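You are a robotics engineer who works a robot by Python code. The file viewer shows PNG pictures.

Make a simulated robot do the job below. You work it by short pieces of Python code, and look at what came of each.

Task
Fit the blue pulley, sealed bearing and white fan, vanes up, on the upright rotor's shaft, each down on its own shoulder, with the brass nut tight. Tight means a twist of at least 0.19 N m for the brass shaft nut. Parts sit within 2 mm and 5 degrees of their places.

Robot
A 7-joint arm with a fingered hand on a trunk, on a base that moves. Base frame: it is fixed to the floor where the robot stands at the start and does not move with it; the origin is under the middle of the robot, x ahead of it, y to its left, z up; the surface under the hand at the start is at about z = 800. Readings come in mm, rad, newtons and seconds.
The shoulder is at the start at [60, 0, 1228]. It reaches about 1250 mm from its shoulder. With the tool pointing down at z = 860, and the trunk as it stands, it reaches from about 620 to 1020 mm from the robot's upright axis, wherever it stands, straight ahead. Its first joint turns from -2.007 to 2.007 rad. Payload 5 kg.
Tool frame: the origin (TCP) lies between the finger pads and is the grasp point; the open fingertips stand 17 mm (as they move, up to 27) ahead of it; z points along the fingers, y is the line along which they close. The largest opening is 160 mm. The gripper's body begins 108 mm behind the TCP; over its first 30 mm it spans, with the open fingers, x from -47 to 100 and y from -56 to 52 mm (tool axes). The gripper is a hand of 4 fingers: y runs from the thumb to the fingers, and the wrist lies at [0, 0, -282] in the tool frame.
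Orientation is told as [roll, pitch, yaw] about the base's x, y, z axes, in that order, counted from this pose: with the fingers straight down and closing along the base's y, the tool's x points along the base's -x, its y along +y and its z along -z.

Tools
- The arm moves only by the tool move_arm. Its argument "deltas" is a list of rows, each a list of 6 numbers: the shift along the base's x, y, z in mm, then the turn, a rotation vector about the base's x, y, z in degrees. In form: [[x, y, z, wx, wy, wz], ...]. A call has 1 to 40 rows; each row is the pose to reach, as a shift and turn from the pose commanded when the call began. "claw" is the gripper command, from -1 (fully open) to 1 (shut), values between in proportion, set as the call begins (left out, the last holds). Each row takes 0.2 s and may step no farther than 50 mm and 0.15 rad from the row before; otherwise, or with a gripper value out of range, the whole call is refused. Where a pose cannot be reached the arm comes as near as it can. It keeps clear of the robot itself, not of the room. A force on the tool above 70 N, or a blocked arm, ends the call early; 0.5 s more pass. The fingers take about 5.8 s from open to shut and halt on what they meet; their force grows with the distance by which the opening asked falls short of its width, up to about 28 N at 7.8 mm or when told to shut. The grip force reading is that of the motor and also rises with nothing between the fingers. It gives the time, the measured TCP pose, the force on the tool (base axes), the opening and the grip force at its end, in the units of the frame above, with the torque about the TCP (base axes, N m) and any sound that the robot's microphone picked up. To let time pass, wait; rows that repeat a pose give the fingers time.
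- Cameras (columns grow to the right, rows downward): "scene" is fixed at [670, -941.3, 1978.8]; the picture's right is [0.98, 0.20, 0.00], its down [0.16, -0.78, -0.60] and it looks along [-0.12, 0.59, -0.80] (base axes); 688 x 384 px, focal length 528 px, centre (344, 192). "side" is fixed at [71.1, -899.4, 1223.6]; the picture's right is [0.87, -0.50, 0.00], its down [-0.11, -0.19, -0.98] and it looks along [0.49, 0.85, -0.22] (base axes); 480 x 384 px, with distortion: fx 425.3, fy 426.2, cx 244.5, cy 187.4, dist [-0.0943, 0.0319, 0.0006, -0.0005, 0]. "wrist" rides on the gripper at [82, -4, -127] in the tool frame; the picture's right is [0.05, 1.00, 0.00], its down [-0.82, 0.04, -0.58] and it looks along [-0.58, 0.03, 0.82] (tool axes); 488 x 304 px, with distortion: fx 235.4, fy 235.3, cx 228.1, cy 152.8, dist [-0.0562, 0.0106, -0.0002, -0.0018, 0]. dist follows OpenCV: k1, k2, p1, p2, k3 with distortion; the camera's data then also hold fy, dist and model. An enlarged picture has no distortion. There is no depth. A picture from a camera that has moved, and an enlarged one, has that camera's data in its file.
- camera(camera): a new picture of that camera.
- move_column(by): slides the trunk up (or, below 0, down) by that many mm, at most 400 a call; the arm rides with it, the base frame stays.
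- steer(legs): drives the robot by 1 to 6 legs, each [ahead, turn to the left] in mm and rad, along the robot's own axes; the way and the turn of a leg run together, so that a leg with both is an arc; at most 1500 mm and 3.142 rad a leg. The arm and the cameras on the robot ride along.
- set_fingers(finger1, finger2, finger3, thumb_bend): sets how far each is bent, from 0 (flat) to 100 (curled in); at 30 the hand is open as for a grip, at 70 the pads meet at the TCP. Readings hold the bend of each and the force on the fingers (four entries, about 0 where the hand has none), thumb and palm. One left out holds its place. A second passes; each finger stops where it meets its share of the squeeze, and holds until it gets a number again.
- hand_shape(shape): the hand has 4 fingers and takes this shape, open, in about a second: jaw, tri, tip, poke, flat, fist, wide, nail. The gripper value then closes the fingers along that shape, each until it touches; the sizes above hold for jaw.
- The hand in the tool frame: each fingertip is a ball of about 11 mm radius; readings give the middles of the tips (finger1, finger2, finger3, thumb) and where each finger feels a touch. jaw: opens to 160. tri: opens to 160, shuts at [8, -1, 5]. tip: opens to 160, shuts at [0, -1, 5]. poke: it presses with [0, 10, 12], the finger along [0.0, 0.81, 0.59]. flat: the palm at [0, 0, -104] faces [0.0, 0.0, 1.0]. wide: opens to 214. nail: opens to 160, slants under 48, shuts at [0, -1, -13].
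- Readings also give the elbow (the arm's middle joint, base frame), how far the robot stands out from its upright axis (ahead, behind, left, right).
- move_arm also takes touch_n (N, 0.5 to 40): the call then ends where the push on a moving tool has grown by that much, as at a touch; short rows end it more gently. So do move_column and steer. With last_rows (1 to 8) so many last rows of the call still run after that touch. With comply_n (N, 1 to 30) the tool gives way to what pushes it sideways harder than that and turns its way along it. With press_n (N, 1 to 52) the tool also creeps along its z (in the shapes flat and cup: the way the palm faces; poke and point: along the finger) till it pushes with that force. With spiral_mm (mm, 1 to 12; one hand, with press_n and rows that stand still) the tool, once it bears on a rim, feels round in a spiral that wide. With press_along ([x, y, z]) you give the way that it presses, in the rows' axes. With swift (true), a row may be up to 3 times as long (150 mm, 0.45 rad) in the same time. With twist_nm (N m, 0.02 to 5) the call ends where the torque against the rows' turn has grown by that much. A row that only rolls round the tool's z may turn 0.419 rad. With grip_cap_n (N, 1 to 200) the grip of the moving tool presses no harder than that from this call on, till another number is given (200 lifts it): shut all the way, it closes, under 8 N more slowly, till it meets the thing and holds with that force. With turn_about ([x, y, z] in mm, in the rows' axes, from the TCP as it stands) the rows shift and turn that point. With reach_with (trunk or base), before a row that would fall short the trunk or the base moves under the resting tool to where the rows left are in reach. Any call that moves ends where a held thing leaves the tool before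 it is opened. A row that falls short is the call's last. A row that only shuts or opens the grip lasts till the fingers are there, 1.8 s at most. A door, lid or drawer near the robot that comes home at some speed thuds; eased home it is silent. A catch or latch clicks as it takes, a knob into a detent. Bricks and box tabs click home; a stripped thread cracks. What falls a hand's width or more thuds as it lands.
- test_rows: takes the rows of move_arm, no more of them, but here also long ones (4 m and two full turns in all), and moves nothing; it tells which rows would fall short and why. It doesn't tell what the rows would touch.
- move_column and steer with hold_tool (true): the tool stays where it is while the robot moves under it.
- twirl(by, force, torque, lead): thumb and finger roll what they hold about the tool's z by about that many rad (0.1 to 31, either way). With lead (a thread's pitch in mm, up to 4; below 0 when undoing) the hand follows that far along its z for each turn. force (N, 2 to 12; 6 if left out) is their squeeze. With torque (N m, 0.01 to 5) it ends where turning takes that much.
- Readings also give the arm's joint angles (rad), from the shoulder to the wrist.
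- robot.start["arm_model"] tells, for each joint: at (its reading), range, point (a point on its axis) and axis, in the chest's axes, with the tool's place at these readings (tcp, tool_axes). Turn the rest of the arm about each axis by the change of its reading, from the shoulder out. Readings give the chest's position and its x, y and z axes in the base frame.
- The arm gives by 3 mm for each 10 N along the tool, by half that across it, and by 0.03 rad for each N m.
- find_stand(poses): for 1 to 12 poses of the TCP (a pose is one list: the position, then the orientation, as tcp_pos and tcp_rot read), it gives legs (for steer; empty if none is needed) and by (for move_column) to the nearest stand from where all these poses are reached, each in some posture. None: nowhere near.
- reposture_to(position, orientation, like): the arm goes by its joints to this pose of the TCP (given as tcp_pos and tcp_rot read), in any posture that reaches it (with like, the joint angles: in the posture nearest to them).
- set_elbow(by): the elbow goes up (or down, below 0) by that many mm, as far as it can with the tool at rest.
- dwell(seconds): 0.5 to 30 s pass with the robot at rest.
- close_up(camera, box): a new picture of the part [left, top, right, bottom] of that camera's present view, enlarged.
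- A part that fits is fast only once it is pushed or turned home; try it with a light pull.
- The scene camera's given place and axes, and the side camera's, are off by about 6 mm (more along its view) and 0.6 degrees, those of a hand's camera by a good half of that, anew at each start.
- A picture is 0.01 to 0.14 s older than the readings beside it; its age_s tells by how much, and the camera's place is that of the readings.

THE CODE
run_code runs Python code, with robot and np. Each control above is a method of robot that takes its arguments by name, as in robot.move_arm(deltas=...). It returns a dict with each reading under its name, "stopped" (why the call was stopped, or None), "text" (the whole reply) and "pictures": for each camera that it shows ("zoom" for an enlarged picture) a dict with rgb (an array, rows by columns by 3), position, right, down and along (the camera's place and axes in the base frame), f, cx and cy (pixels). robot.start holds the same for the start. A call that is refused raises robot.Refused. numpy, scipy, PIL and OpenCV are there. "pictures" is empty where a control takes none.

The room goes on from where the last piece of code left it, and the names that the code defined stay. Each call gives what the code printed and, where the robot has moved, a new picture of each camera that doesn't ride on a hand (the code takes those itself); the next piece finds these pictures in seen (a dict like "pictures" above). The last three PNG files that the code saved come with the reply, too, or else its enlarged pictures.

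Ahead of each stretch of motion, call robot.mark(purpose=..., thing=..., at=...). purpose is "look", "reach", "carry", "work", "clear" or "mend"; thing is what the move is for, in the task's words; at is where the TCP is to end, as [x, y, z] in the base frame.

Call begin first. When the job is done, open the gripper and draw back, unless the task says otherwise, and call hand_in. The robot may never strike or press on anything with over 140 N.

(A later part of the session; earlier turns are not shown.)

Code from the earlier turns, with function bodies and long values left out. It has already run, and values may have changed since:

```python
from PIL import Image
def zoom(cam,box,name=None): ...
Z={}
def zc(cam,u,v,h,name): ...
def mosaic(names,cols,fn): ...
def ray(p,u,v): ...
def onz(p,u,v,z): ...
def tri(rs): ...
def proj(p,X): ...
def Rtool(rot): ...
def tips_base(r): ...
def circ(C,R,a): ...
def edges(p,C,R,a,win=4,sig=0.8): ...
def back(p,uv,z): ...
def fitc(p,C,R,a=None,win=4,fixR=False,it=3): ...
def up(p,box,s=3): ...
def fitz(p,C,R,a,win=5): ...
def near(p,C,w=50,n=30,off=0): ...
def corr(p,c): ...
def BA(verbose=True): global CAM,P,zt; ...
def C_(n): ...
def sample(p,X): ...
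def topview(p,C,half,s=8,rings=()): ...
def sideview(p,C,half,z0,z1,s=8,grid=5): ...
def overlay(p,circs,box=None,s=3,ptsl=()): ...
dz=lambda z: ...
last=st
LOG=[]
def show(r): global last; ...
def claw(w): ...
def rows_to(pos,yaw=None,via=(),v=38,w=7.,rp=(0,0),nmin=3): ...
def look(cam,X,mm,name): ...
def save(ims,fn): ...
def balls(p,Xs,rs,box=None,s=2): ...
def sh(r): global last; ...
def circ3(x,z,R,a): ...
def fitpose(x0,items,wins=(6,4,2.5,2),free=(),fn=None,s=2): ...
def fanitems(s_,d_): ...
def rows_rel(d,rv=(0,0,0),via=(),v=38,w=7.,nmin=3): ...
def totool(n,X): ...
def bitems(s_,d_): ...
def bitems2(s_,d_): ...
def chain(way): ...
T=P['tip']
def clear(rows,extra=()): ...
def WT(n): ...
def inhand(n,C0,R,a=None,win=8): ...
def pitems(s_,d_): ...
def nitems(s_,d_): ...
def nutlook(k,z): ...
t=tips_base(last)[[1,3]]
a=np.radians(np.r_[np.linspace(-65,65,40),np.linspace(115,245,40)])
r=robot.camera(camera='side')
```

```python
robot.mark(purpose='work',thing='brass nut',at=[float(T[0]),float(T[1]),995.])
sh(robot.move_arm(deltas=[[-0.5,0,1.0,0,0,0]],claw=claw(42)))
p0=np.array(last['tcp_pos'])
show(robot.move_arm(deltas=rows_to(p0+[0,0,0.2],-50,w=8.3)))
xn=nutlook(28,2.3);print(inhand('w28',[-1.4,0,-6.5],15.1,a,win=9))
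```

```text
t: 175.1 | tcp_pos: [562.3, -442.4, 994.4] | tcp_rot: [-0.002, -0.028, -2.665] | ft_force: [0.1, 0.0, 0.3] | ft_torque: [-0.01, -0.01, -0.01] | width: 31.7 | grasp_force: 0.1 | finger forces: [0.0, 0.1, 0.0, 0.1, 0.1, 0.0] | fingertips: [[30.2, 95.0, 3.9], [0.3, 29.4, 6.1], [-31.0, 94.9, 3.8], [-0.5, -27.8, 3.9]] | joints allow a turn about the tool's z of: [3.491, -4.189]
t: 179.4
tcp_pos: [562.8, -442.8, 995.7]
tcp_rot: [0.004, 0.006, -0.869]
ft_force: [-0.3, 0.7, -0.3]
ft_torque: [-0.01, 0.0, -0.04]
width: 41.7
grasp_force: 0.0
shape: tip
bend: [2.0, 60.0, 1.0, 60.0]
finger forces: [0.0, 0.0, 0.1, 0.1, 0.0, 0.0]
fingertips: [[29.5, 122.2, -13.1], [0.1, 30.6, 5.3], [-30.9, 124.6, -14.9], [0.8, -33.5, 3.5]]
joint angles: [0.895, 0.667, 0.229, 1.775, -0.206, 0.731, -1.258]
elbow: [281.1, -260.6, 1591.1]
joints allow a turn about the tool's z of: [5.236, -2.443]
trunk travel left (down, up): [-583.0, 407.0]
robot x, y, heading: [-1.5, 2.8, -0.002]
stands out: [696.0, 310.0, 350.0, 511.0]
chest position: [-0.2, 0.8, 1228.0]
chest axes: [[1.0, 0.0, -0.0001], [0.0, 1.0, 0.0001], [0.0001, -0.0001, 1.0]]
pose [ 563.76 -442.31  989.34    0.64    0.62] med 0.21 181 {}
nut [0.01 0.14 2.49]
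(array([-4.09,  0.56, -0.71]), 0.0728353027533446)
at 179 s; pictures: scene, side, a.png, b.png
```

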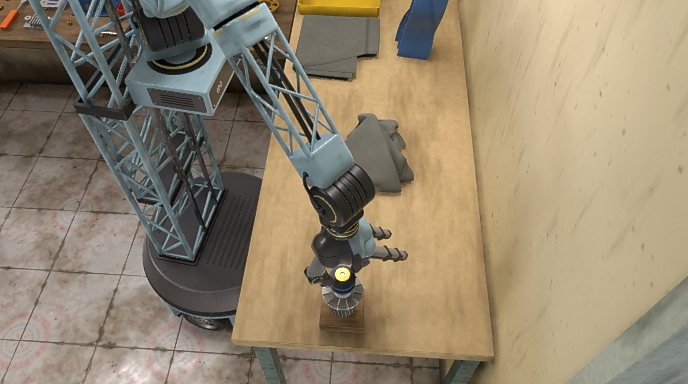

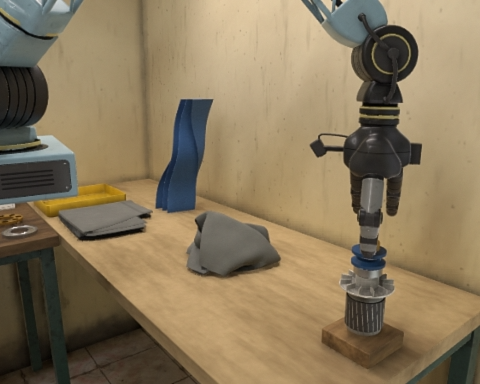

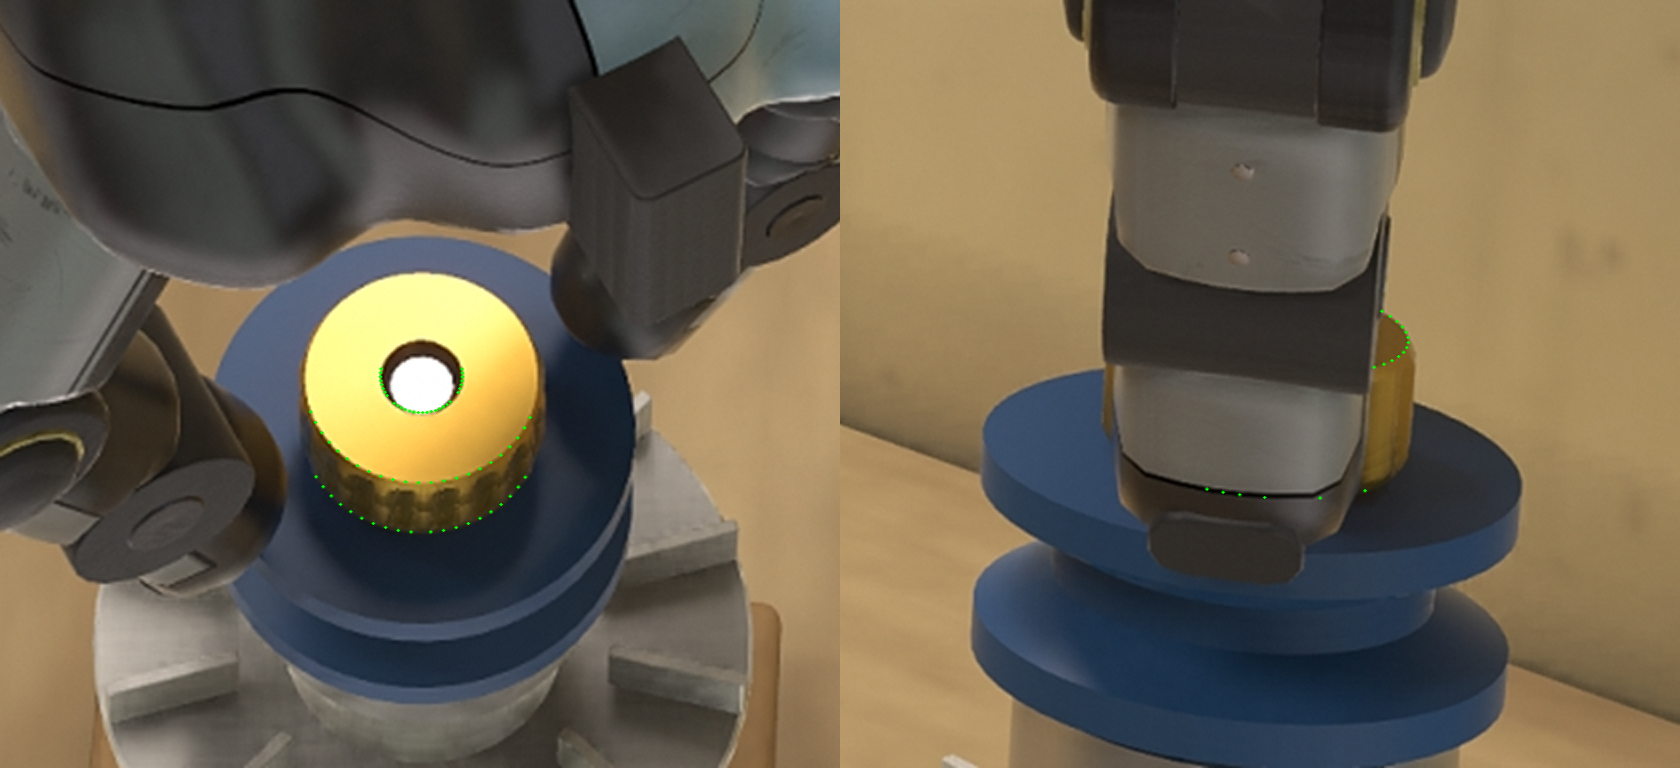

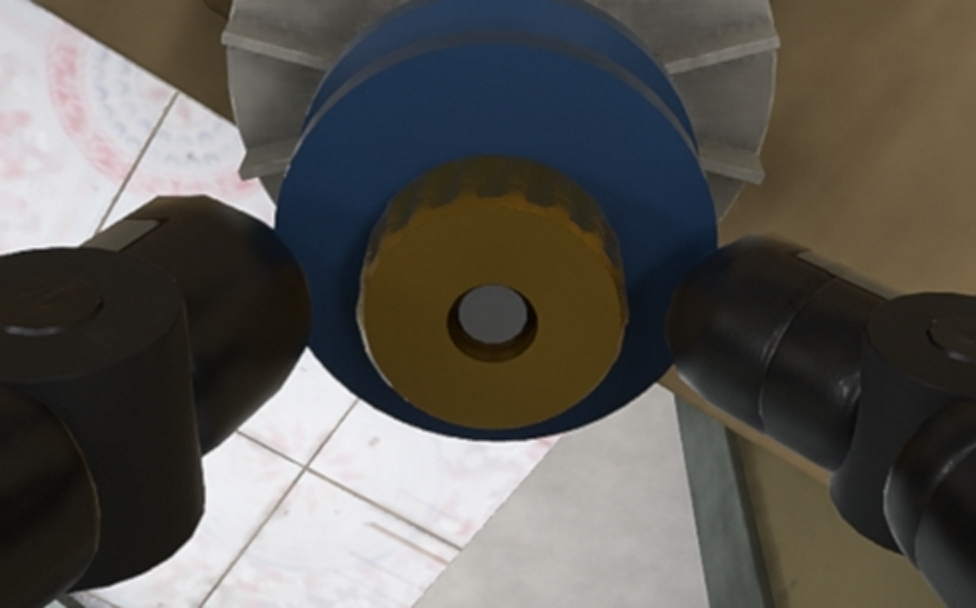

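```python
ap=np.radians(np.r_[np.linspace(-35,35,30),np.linspace(110,250,60)])
for n,z,nz in(('w28',-21,14.75),('w27',-20,14.75),('w26',-27.3,18.75)):
    c,e=inhand(n,[-0.5,0,z],28.,ap,win=4);print(n,c,e,'nut',fitc(WT(n),[-0.5,0,c[2]+nz],5.3,np.radians(np.linspace(-110,110,60)),win=6,fixR=True))
t=tips_base(last)[[1,3]]
save([balls(C_('s28'),t,[11,13],[100,0,600,384]),balls(C_('d28'),t,[11,13])],'a.png')
```

```text
w28 [ -0.71   0.73 -20.61] 0.047841770017601704 nut (array([-0.35,  0.61, -5.86]), 5.3, 0.0049256377812385566)
w27 [ -0.58  -0.89 -20.6 ] 0.05826774625871067 nut (array([ 0.16, -0.45, -5.85]), 5.3, 0.010125264561189784)
w26 [ -1.39   0.39 -27.22] 0.05205253926849451 nut (array([-1.18,  0.54, -8.47]), 5.3, 0.0030073670367873895)
at 179 s; pictures: a.png
```

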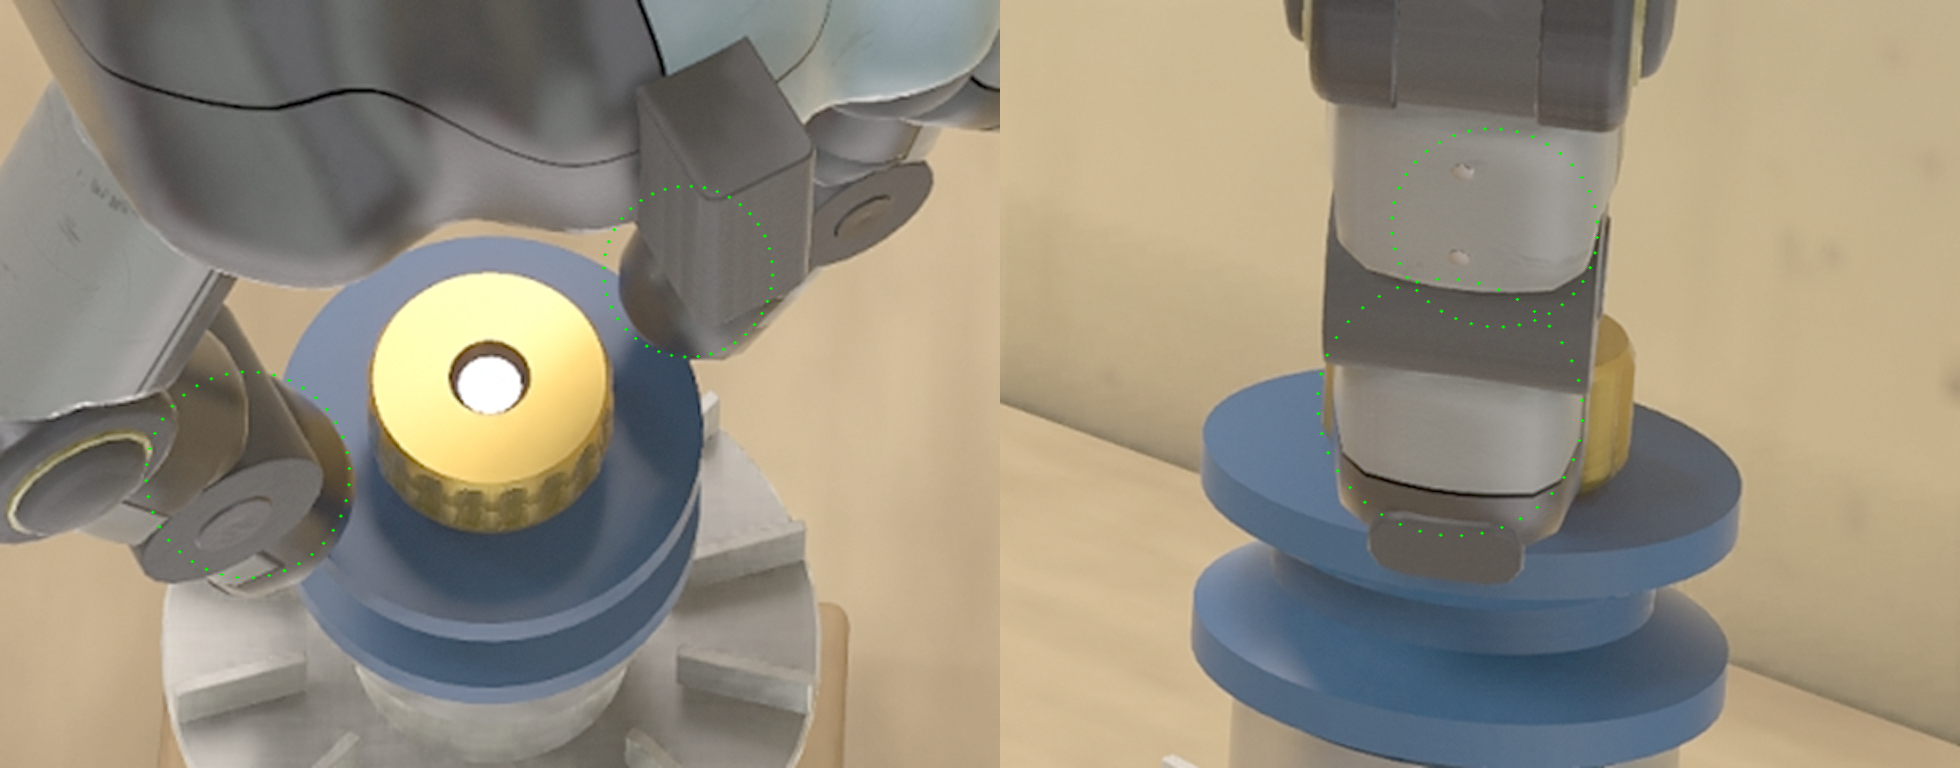

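```python
sh(robot.move_arm(deltas=[[0.55,0.1,0,0,0,0]],claw=1,grip_cap_n=15))
if last['grasp_force']<11: sh(robot.move_arm(deltas=[[0,0,0,0,0,0]]*3))
print(last.get('touch'))
assert last['width']<29.8
ang=np.cumsum([4,8]+[12]*9+[9,6,4]+[3]*26)
show(robot.move_arm(deltas=[[0,0,float(-min(x,180)/180*0.4),0,0,float(-x)] for x in ang],twist_nm=0.13))
xn=nutlook(29,1.6)
```

```text
t: 180.9 | tcp_pos: [562.9, -442.9, 995.4] | tcp_rot: [0.002, 0.008, -0.872] | ft_force: [-1.1, 0.0, -0.2] | ft_torque: [-0.02, -0.01, -0.04] | width: 27.0 | grasp_force: 14.9 | finger forces: [0.0, 13.6, 0.1, 0.1, 13.5, 0.0] | fingertips: [[30.3, 106.7, -0.5], [-0.5, 23.3, 6.9], [-29.9, 113.1, -5.2], [0.0, -25.2, 3.2]] | touch: [-, [1.1, 16.3, 6.2], -, [-0.7, -15.5, 5.1]] | joints allow a turn about the tool's z of: [5.236, -2.443]
[None, [1.1, 16.3, 6.2], None, [-0.7, -15.5, 5.1]]
t: 184.0
tcp_pos: [563.4, -443.0, 997.0]
tcp_rot: [0.001, 0.008, -3.056]
ft_force: [1.4, 0.0, 0.1]
ft_torque: [0.02, -0.01, -0.03]
width: 26.8
grasp_force: 15.0
shape: tip
bend: [18.0, 64.0, 23.0, 63.0]
finger forces: [0.0, 13.6, 0.1, 0.0, 13.3, 0.0]
fingertips: [[29.8, 102.9, 2.1], [-0.5, 23.3, 6.9], [-30.0, 99.5, 2.4], [0.0, -25.2, 3.2]]
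touch: [-, [-1.4, 16.0, 5.6], -, [1.1, -16.0, 5.5]]
joint angles: [0.487, 0.674, -0.319, 1.782, 0.309, 0.73, 0.511]
elbow: [357.8, -173.8, 1590.8]
joints allow a turn about the tool's z of: [3.142, -4.538]
trunk travel left (down, up): [-583.0, 407.0]
robot x, y, heading: [-1.5, 2.8, -0.002]
stands out: [669.0, 310.0, 350.0, 559.0]
chest position: [0.1, 1.1, 1228.0]
chest axes: [[1.0, 0.0, -0.0003], [0.0, 1.0, -0.0002], [0.0003, 0.0002, 1.0]]
stopped in row 14: the torque grew by the amount asked; the commanded pose is now the measured one
pose [ 564.12 -442.27  988.52   -0.04   -0.26] med 0.19 146 {}
nut [0.37 0.19 1.67]
at 184 s; pictures: scene, side, a.png, b.png
```

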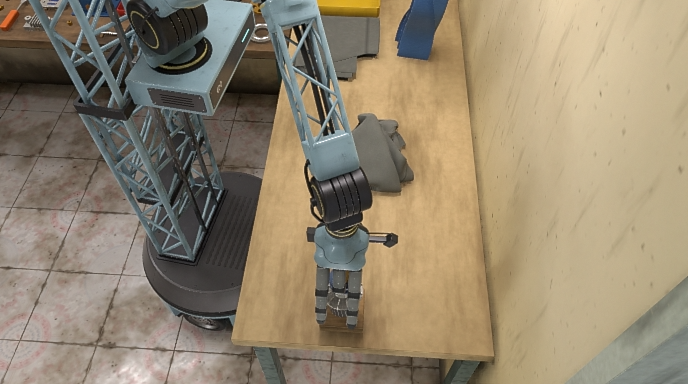

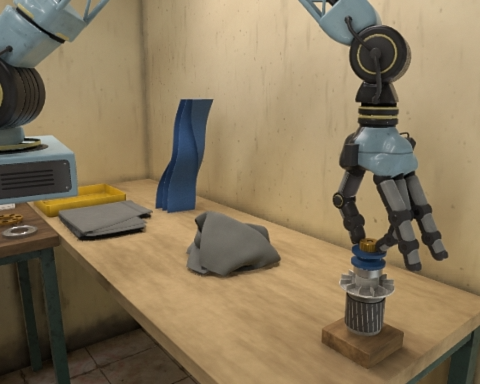

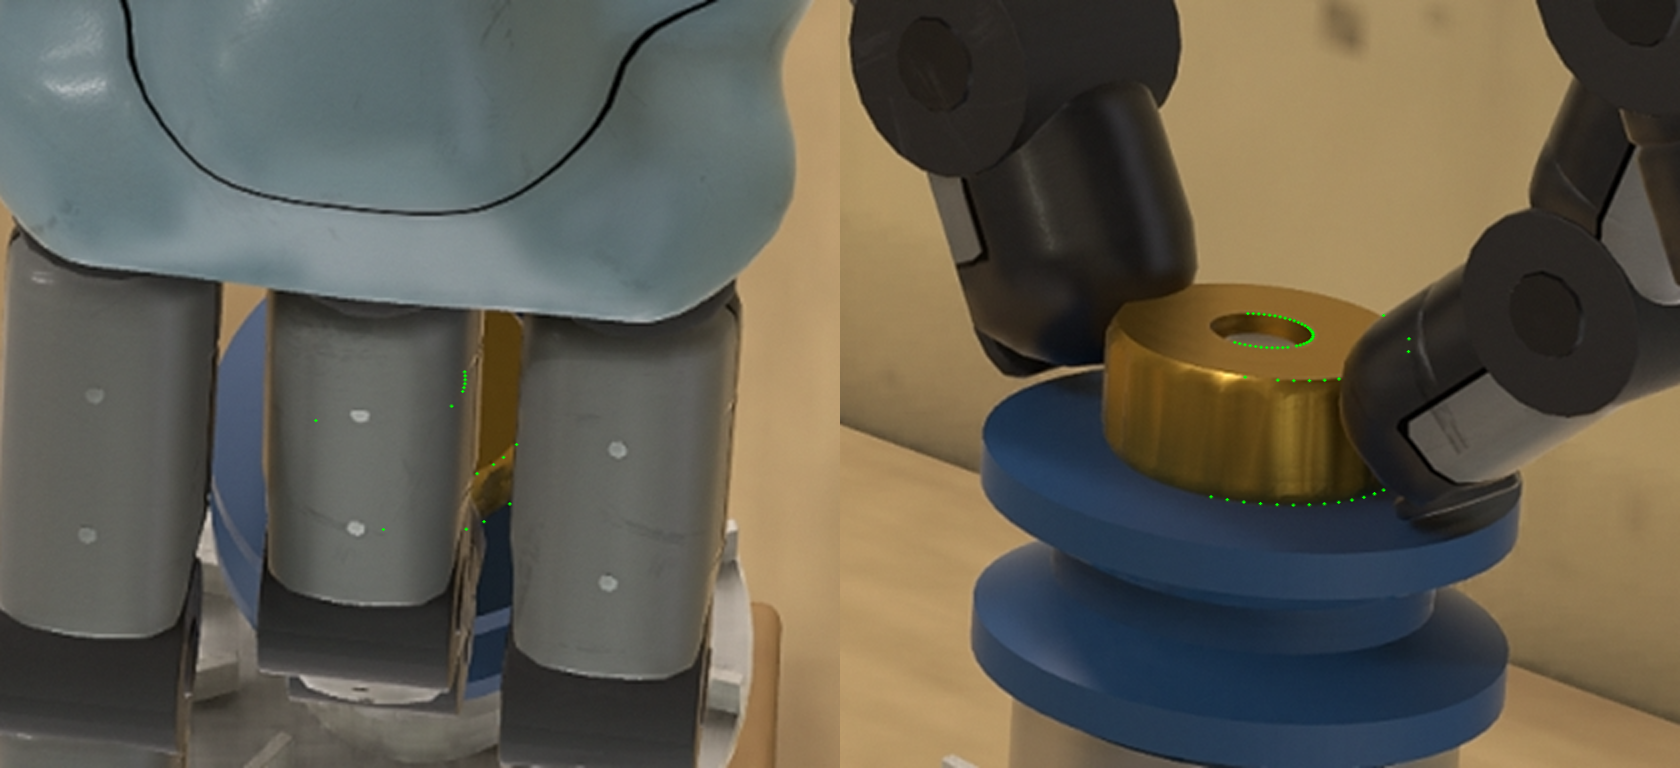

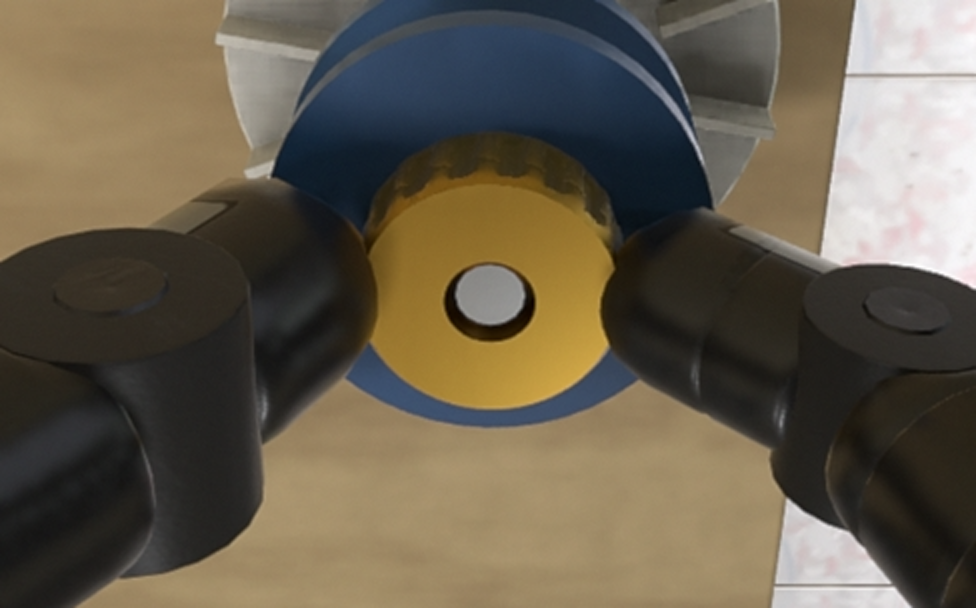

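```python
step=3.0
for i in range(8):
    sh(robot.move_arm(deltas=[[0,0,0,0,0,-step/2],[0,0,0,0,0,-step]]))
    tq=last['ft_torque'][2]
    if tq>=0.26 or last['width']<25 or 'sound' in last['text'] or last['stopped']: break
    step=3.0 if tq<0.17 else 2.0
xn=nutlook(30,1.6)
```

```text
t: 184.7 | tcp_pos: [563.3, -443.1, 997.0] | tcp_rot: [-0.004, 0.01, -3.106] | ft_force: [0.1, 0.9, 1.2] | ft_torque: [0.03, -0.01, 0.13] | width: 26.8 | grasp_force: 15.1 | finger forces: [0.0, 14.5, 0.1, 0.1, 15.4, 0.1] | fingertips: [[29.8, 102.9, 2.1], [-0.5, 23.3, 6.9], [-30.0, 99.5, 2.4], [0.0, -25.2, 3.2]] | touch: [-, [-1.5, 16.5, 5.5], -, [0.9, -16.7, 4.7]] | joints allow a turn about the tool's z of: [2.967, -4.712]
t: 185.3 | tcp_pos: [563.5, -443.1, 997.1] | tcp_rot: [-0.005, 0.01, 3.131] | ft_force: [0.1, 0.8, 0.7] | ft_torque: [0.04, -0.01, 0.23] | width: 26.9 | grasp_force: 15.1 | finger forces: [0.0, 16.1, 0.0, 0.1, 15.6, 0.1] | fingertips: [[29.8, 102.9, 2.1], [-0.5, 23.3, 6.9], [-30.0, 99.5, 2.4], [-0.2, -26.4, 4.1]] | touch: [-, [-2.0, 15.7, 6.7], -, [-0.4, -15.5, 4.8]] | joints allow a turn about the tool's z of: [2.967, -4.712]
t: 185.9 | tcp_pos: [564.0, -442.5, 995.5] | tcp_rot: [-0.007, 0.01, 3.098] | ft_force: [2.7, -0.1, 1.8] | ft_torque: [0.02, -0.03, 0.18] | width: 26.8 | grasp_force: 15.7 | finger forces: [0.0, 16.0, 0.0, 0.1, 14.6, 0.0] | fingertips: [[29.8, 102.9, 2.1], [-0.5, 23.3, 6.9], [-30.0, 99.5, 2.4], [0.3, -25.2, 3.9]] | touch: [-, [-1.1, 16.1, 6.2], -, [-0.9, -16.1, 5.8]] | joints allow a turn about the tool's z of: [2.967, -4.712]
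t: 186.6 | tcp_pos: [564.2, -442.7, 995.8] | tcp_rot: [0.0, 0.009, 3.06] | ft_force: [5.4, 0.2, -0.3] | ft_torque: [0.03, -0.07, 0.17] | width: 26.3 | grasp_force: 15.1 | finger forces: [0.0, 15.5, 0.0, 0.0, 14.3, 0.1] | fingertips: [[29.8, 102.9, 2.1], [-0.5, 23.3, 6.9], [-30.0, 99.5, 2.4], [0.3, -25.2, 3.9]] | touch: [-, [-1.8, 16.2, 6.9], -, [-2.2, -16.1, 6.2]] | joints allow a turn about the tool's z of: [2.967, -4.712]
t: 187.2 | tcp_pos: [564.4, -443.5, 996.2] | tcp_rot: [0.0, 0.01, 3.021] | ft_force: [4.7, -0.1, 3.1] | ft_torque: [0.06, -0.04, 0.16] | width: 26.3 | grasp_force: 14.7 | finger forces: [0.1, 14.5, 0.0, 0.1, 14.3, 0.1] | fingertips: [[29.8, 102.9, 2.1], [-0.5, 23.3, 6.9], [-30.0, 99.5, 2.4], [0.3, -25.2, 3.9]] | touch: [-, [-1.1, 15.7, 5.8], -, [-2.2, -16.0, 5.0]] | joints allow a turn about the tool's z of: [2.793, -4.712]
t: 187.9 | tcp_pos: [564.1, -444.0, 995.6] | tcp_rot: [0.0, 0.01, 2.967] | ft_force: [4.1, -1.3, 3.9] | ft_torque: [0.01, -0.01, 0.05] | width: 26.5 | grasp_force: 15.2 | finger forces: [0.1, 14.7, 0.0, 0.0, 14.2, 0.1] | fingertips: [[29.8, 102.9, 2.1], [-0.5, 23.3, 6.9], [-30.0, 99.5, 2.4], [0.3, -25.2, 3.9]] | touch: [-, [1.1, 15.8, 5.5], -, [-2.6, -15.8, 5.1]] | joints allow a turn about the tool's z of: [2.793, -4.887]
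t: 188.6 | tcp_pos: [564.2, -444.0, 995.7] | tcp_rot: [-0.004, 0.013, 2.913] | ft_force: [1.8, 1.0, 0.7] | ft_torque: [0.04, -0.04, 0.05] | width: 26.3 | grasp_force: 15.0 | finger forces: [0.1, 12.5, 0.0, 0.0, 13.8, 0.0] | fingertips: [[29.8, 102.9, 2.1], [-0.5, 23.3, 6.9], [-30.0, 99.5, 2.4], [0.3, -25.2, 3.9]] | touch: [-, [0.5, 15.7, 5.7], -, [-1.2, -16.4, 7.0]] | joints allow a turn about the tool's z of: [2.793, -4.887]
t: 189.2 | tcp_pos: [564.1, -444.0, 995.7] | tcp_rot: [-0.002, 0.005, 2.864] | ft_force: [-0.5, 0.3, 1.9] | ft_torque: [0.06, 0.01, 0.06] | width: 26.5 | grasp_force: 15.8 | finger forces: [0.0, 12.8, 0.0, 0.1, 13.3, 0.1] | fingertips: [[29.8, 102.9, 2.1], [-0.5, 23.3, 6.9], [-30.0, 99.5, 2.4], [0.3, -25.2, 3.9]] | touch: [-, [0.4, 15.6, 5.9], -, [-0.5, -15.3, 6.4]] | joints allow a turn about the tool's z of: [2.618, -4.887]
pose [ 564.02 -442.32  988.55    0.17   -0.46] med 0.15 93 {}
nut [0.28 0.14 1.7 ]
at 189 s; pictures: scene, side, a.png, b.png
```

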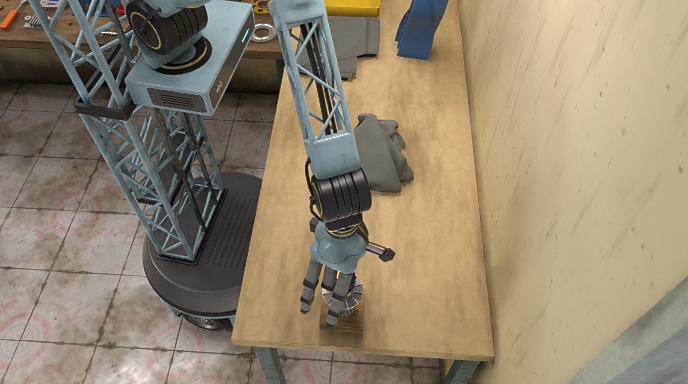

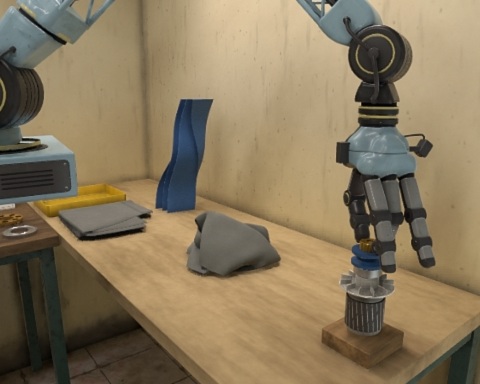

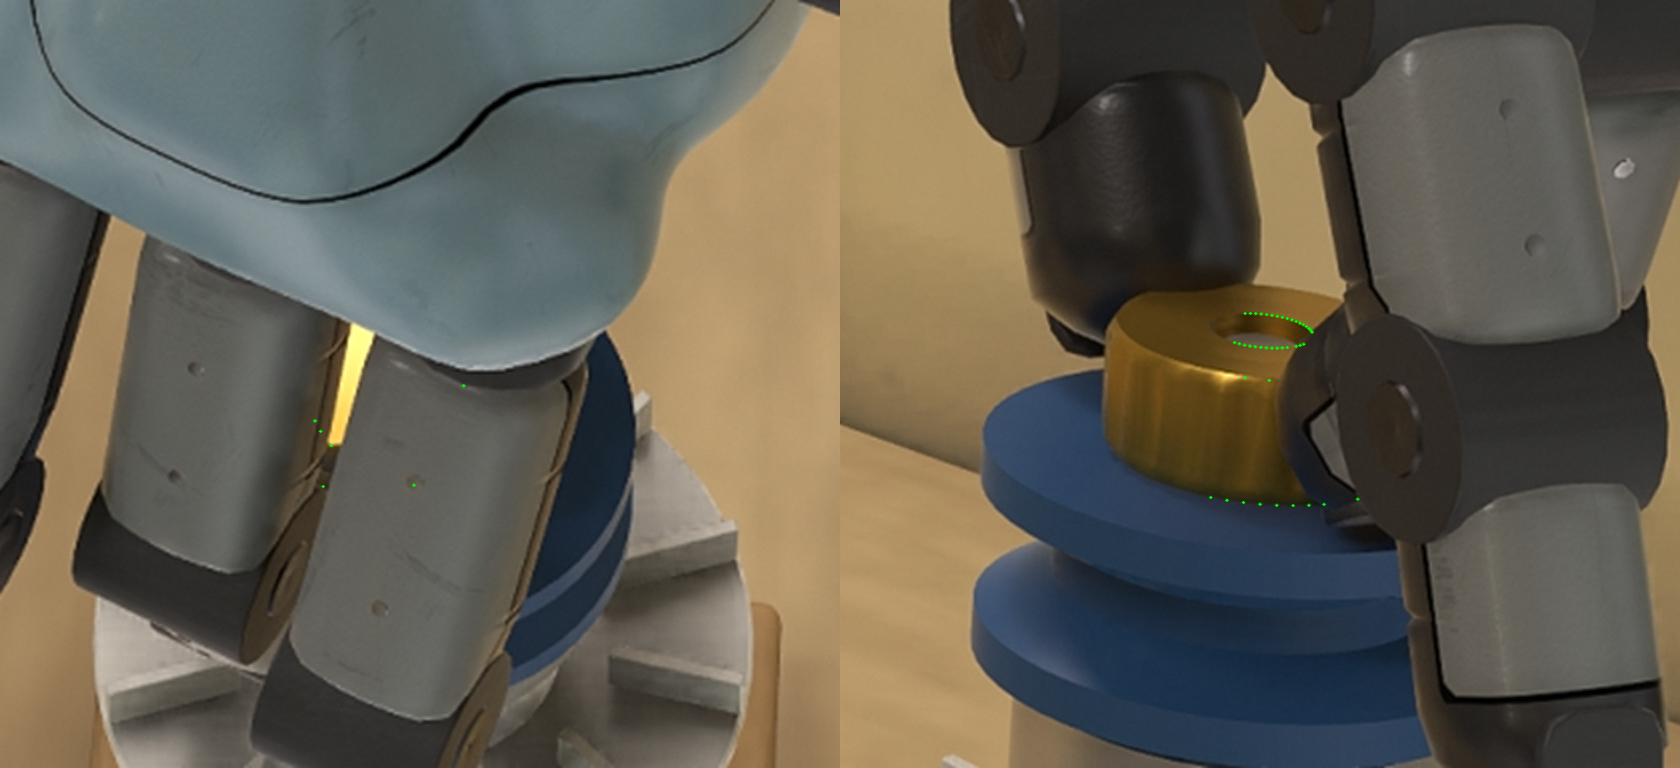

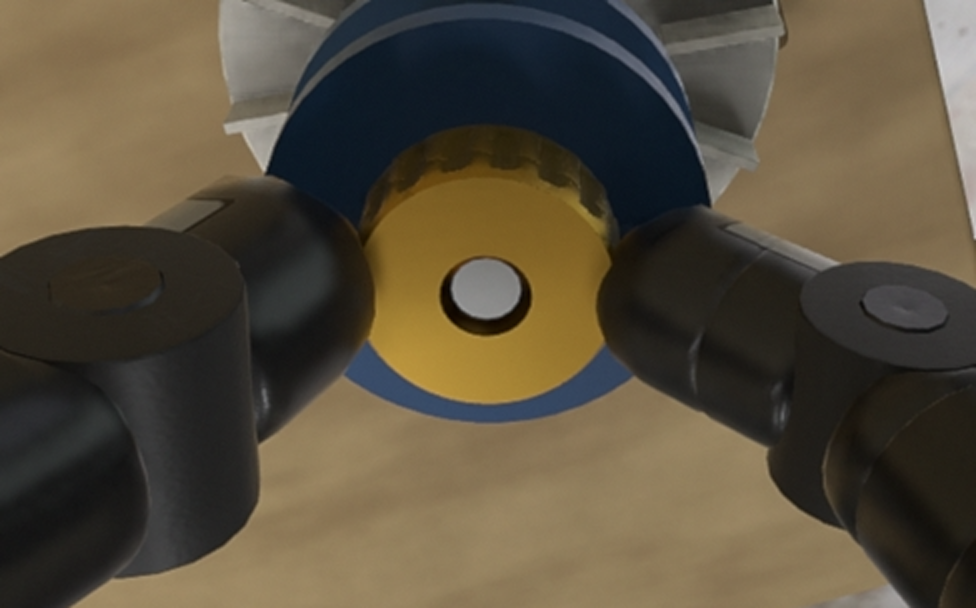

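```python
print(set(k for l in LOG for k in l));print([ (l['t'],k,l[k]) for l in LOG for k in l if 'sound' in k or 'heard' in k])
def unwrap(n,az0,az1,z0=-13,z1=3,R=15.9):
    aa,zz=np.meshgrid(np.radians(np.arange(az0,az1,.125)),np.arange(z1,z0,-.0625))
    return sample(C_(n),np.stack([T[0]+R*np.cos(aa),T[1]+R*np.sin(aa),T[2]+zz],-1))
Image.fromarray(np.clip(np.vstack([unwrap(n,150,300) for n in('d26','d27','d29','d30')])*1.6,0,255).astype(np.uint8)).save('a.png')
for n in('d27','d29','d30'):
    p=C_(n);print(n,fitz(p,T+[.1,-.06,1.9],5.3,near(p,T,50,40),3)-T[2],fitz(p,T+[.1,-.06,1.9],15.2,near(p,T,25,40,-45),3)-T[2])
out=[]
for n in('w28','w29','w30'):
    p=WT(n);c,_,_=fitc(p,[-1,0,-7],5.3,np.radians(np.linspace(-110,110,60)),win=8,fixR=True);print(n,c,np.degrees(Z[n]['rot'][2]))
    out.append(np.clip(topview(p,c,26,12,(15.2,))*1.5,0,255).astype(np.uint8))
save(out,'b.png')
```

```text
{'mean force', 'stopped in row 11', 'stopped in row 12', 'chest axes', 'stopped in row 16', 'text', 't', 'ft_torque', 'stopped', 'joint angles', 'stands out', 'touch', 'strokes', 'bend', 'elbow', 'ft_force', 'fingertips', 'fingers rolled', 'width', 'tcp_rot', 'robot x, y, heading', 'shape', 'finger forces', 'chest position', 'tcp_pos', 'trunk travel left (down, up)', "joints allow a turn about the tool's z of", 'stopped in row 3', 'stopped in row 14', 'grasp_force'}
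[]
d27 2.8397151650897285 2.4130276219793814
d29 1.810748178849849 1.975937573835722
d30 1.7641306048268461 1.9712064921060346
w28 [-2.08 -0.43 -7.  ] -49.79003239686854
w29 [-2.32  0.37 -7.  ] -175.09590219197958
w30 [-2.81 -0.37 -7.  ] 164.09511252546775
at 189 s; pictures: a.png, b.png
```

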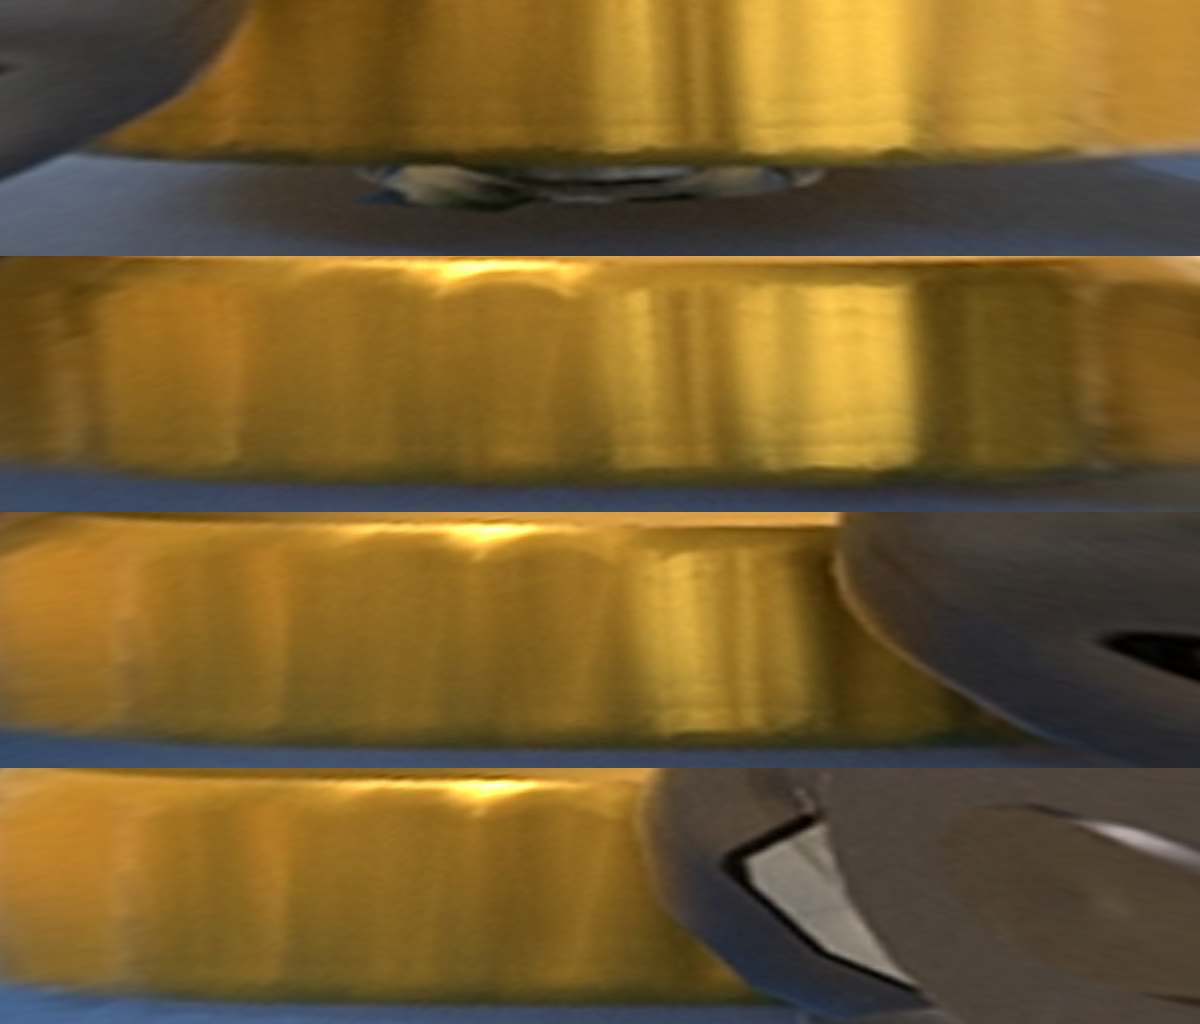

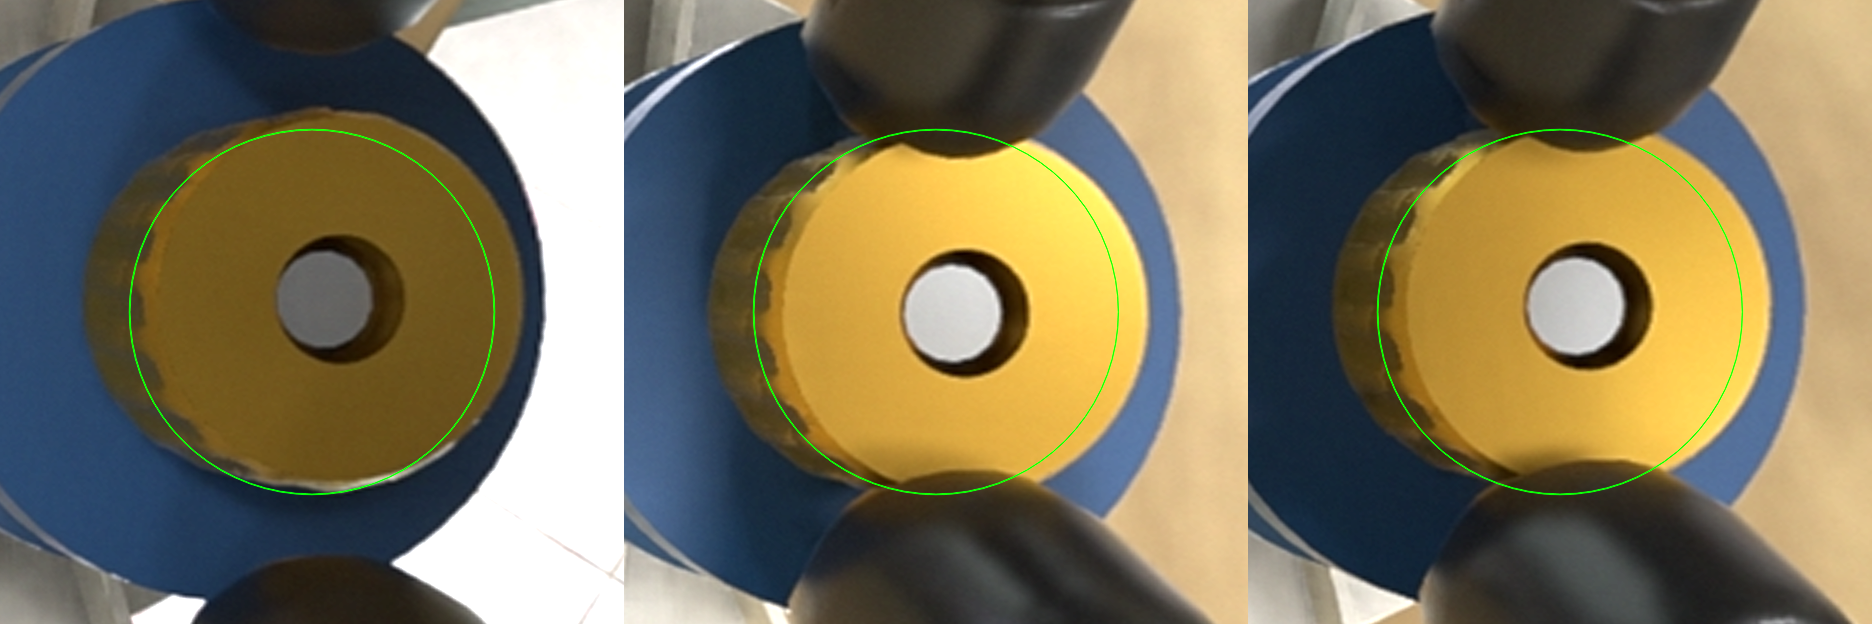

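```python
print(robot.camera(camera='side').keys())
sh(robot.move_arm(deltas=[[0,0,0,0,0,0]],claw=1,grip_cap_n=27))
for i in range(3):
    sh(robot.move_arm(deltas=[[0,0,0,0,0,-1.5],[0,0,0,0,0,-3.0]]))
    if last['ft_torque'][2]>=0.27 or last['width']<23 or last['stopped']: break
xn=nutlook(31,1.6)
Image.fromarray(np.clip(np.vstack([unwrap(n,150,300) for n in('d29','d30','d31')])*1.6,0,255).astype(np.uint8)).save('c.png')
```

```text
dict_keys(['stopped', 'text', 'taken', 'pictures'])
t: 189.8 | tcp_pos: [564.2, -443.8, 995.7] | tcp_rot: [-0.004, 0.003, 2.864] | ft_force: [0.0, 1.7, 0.7] | mean force: [-0.44, 0.77, 0.87] | ft_torque: [0.09, -0.03, 0.07] | width: 25.8 | grasp_force: 27.5 | finger forces: [0.0, 23.1, 0.0, 0.0, 24.0, 0.0] | fingertips: [[29.9, 103.5, 0.6], [-0.5, 23.3, 6.9], [-30.4, 97.9, 2.4], [0.3, -25.2, 3.9]] | touch: [-, [0.3, 15.7, 5.8], -, [-1.0, -15.2, 6.2]] | joints allow a turn about the tool's z of: [2.618, -4.887]
t: 190.5 | tcp_pos: [564.3, -443.8, 996.0] | tcp_rot: [0.002, 0.009, 2.812] | ft_force: [0.6, 0.9, 1.2] | ft_torque: [0.1, -0.04, 0.12] | width: 25.7 | grasp_force: 27.0 | finger forces: [0.0, 23.3, 0.1, 0.0, 24.4, 0.1] | fingertips: [[30.4, 108.5, -0.3], [-0.5, 23.3, 6.9], [-30.4, 94.8, 3.4], [-0.3, -24.3, 4.6]] | touch: [-, [-0.2, 15.9, 5.9], -, [-0.1, -14.3, 6.0]] | joints allow a turn about the tool's z of: [2.618, -5.061]
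t: 191.1 | tcp_pos: [564.8, -443.2, 996.8] | tcp_rot: [-0.006, 0.009, 2.763] | ft_force: [0.6, 0.9, 4.5] | ft_torque: [0.07, -0.04, 0.19] | width: 25.7 | grasp_force: 26.7 | finger forces: [0.1, 24.0, 0.0, 0.0, 25.1, 0.0] | fingertips: [[30.4, 108.5, -0.3], [-0.5, 23.3, 6.9], [-30.4, 94.8, 3.4], [0.2, -23.9, 3.0]] | touch: [-, [-0.4, 15.7, 6.1], -, [-0.2, -14.9, 5.8]] | joints allow a turn about the tool's z of: [2.618, -5.061]
t: 191.9 | tcp_pos: [563.1, -446.2, 1001.4] | tcp_rot: [0.003, 0.015, 2.709] | ft_force: [-1.5, -3.4, 15.6] | ft_torque: [0.06, -0.02, 0.11] | width: 22.5 | grasp_force: 26.1 | finger forces: [0.0, 29.1, 0.0, 0.1, 30.8, 0.0] | fingertips: [[30.4, 108.5, -0.3], [-0.2, 16.8, 3.1], [-29.7, 94.7, 4.5], [0.5, -16.0, 0.7]] | touch: [-, [-3.1, 13.0, 13.7], -, [1.3, -17.5, 13.5]] | joints allow a turn about the tool's z of: [2.618, -5.061]
pose [ 564.03 -441.56  988.26   -0.23    0.23] med 0.43 71 {}
nut [0.28 0.9  1.41]
at 192 s; pictures: scene, side, a.png, b.png, c.png
```

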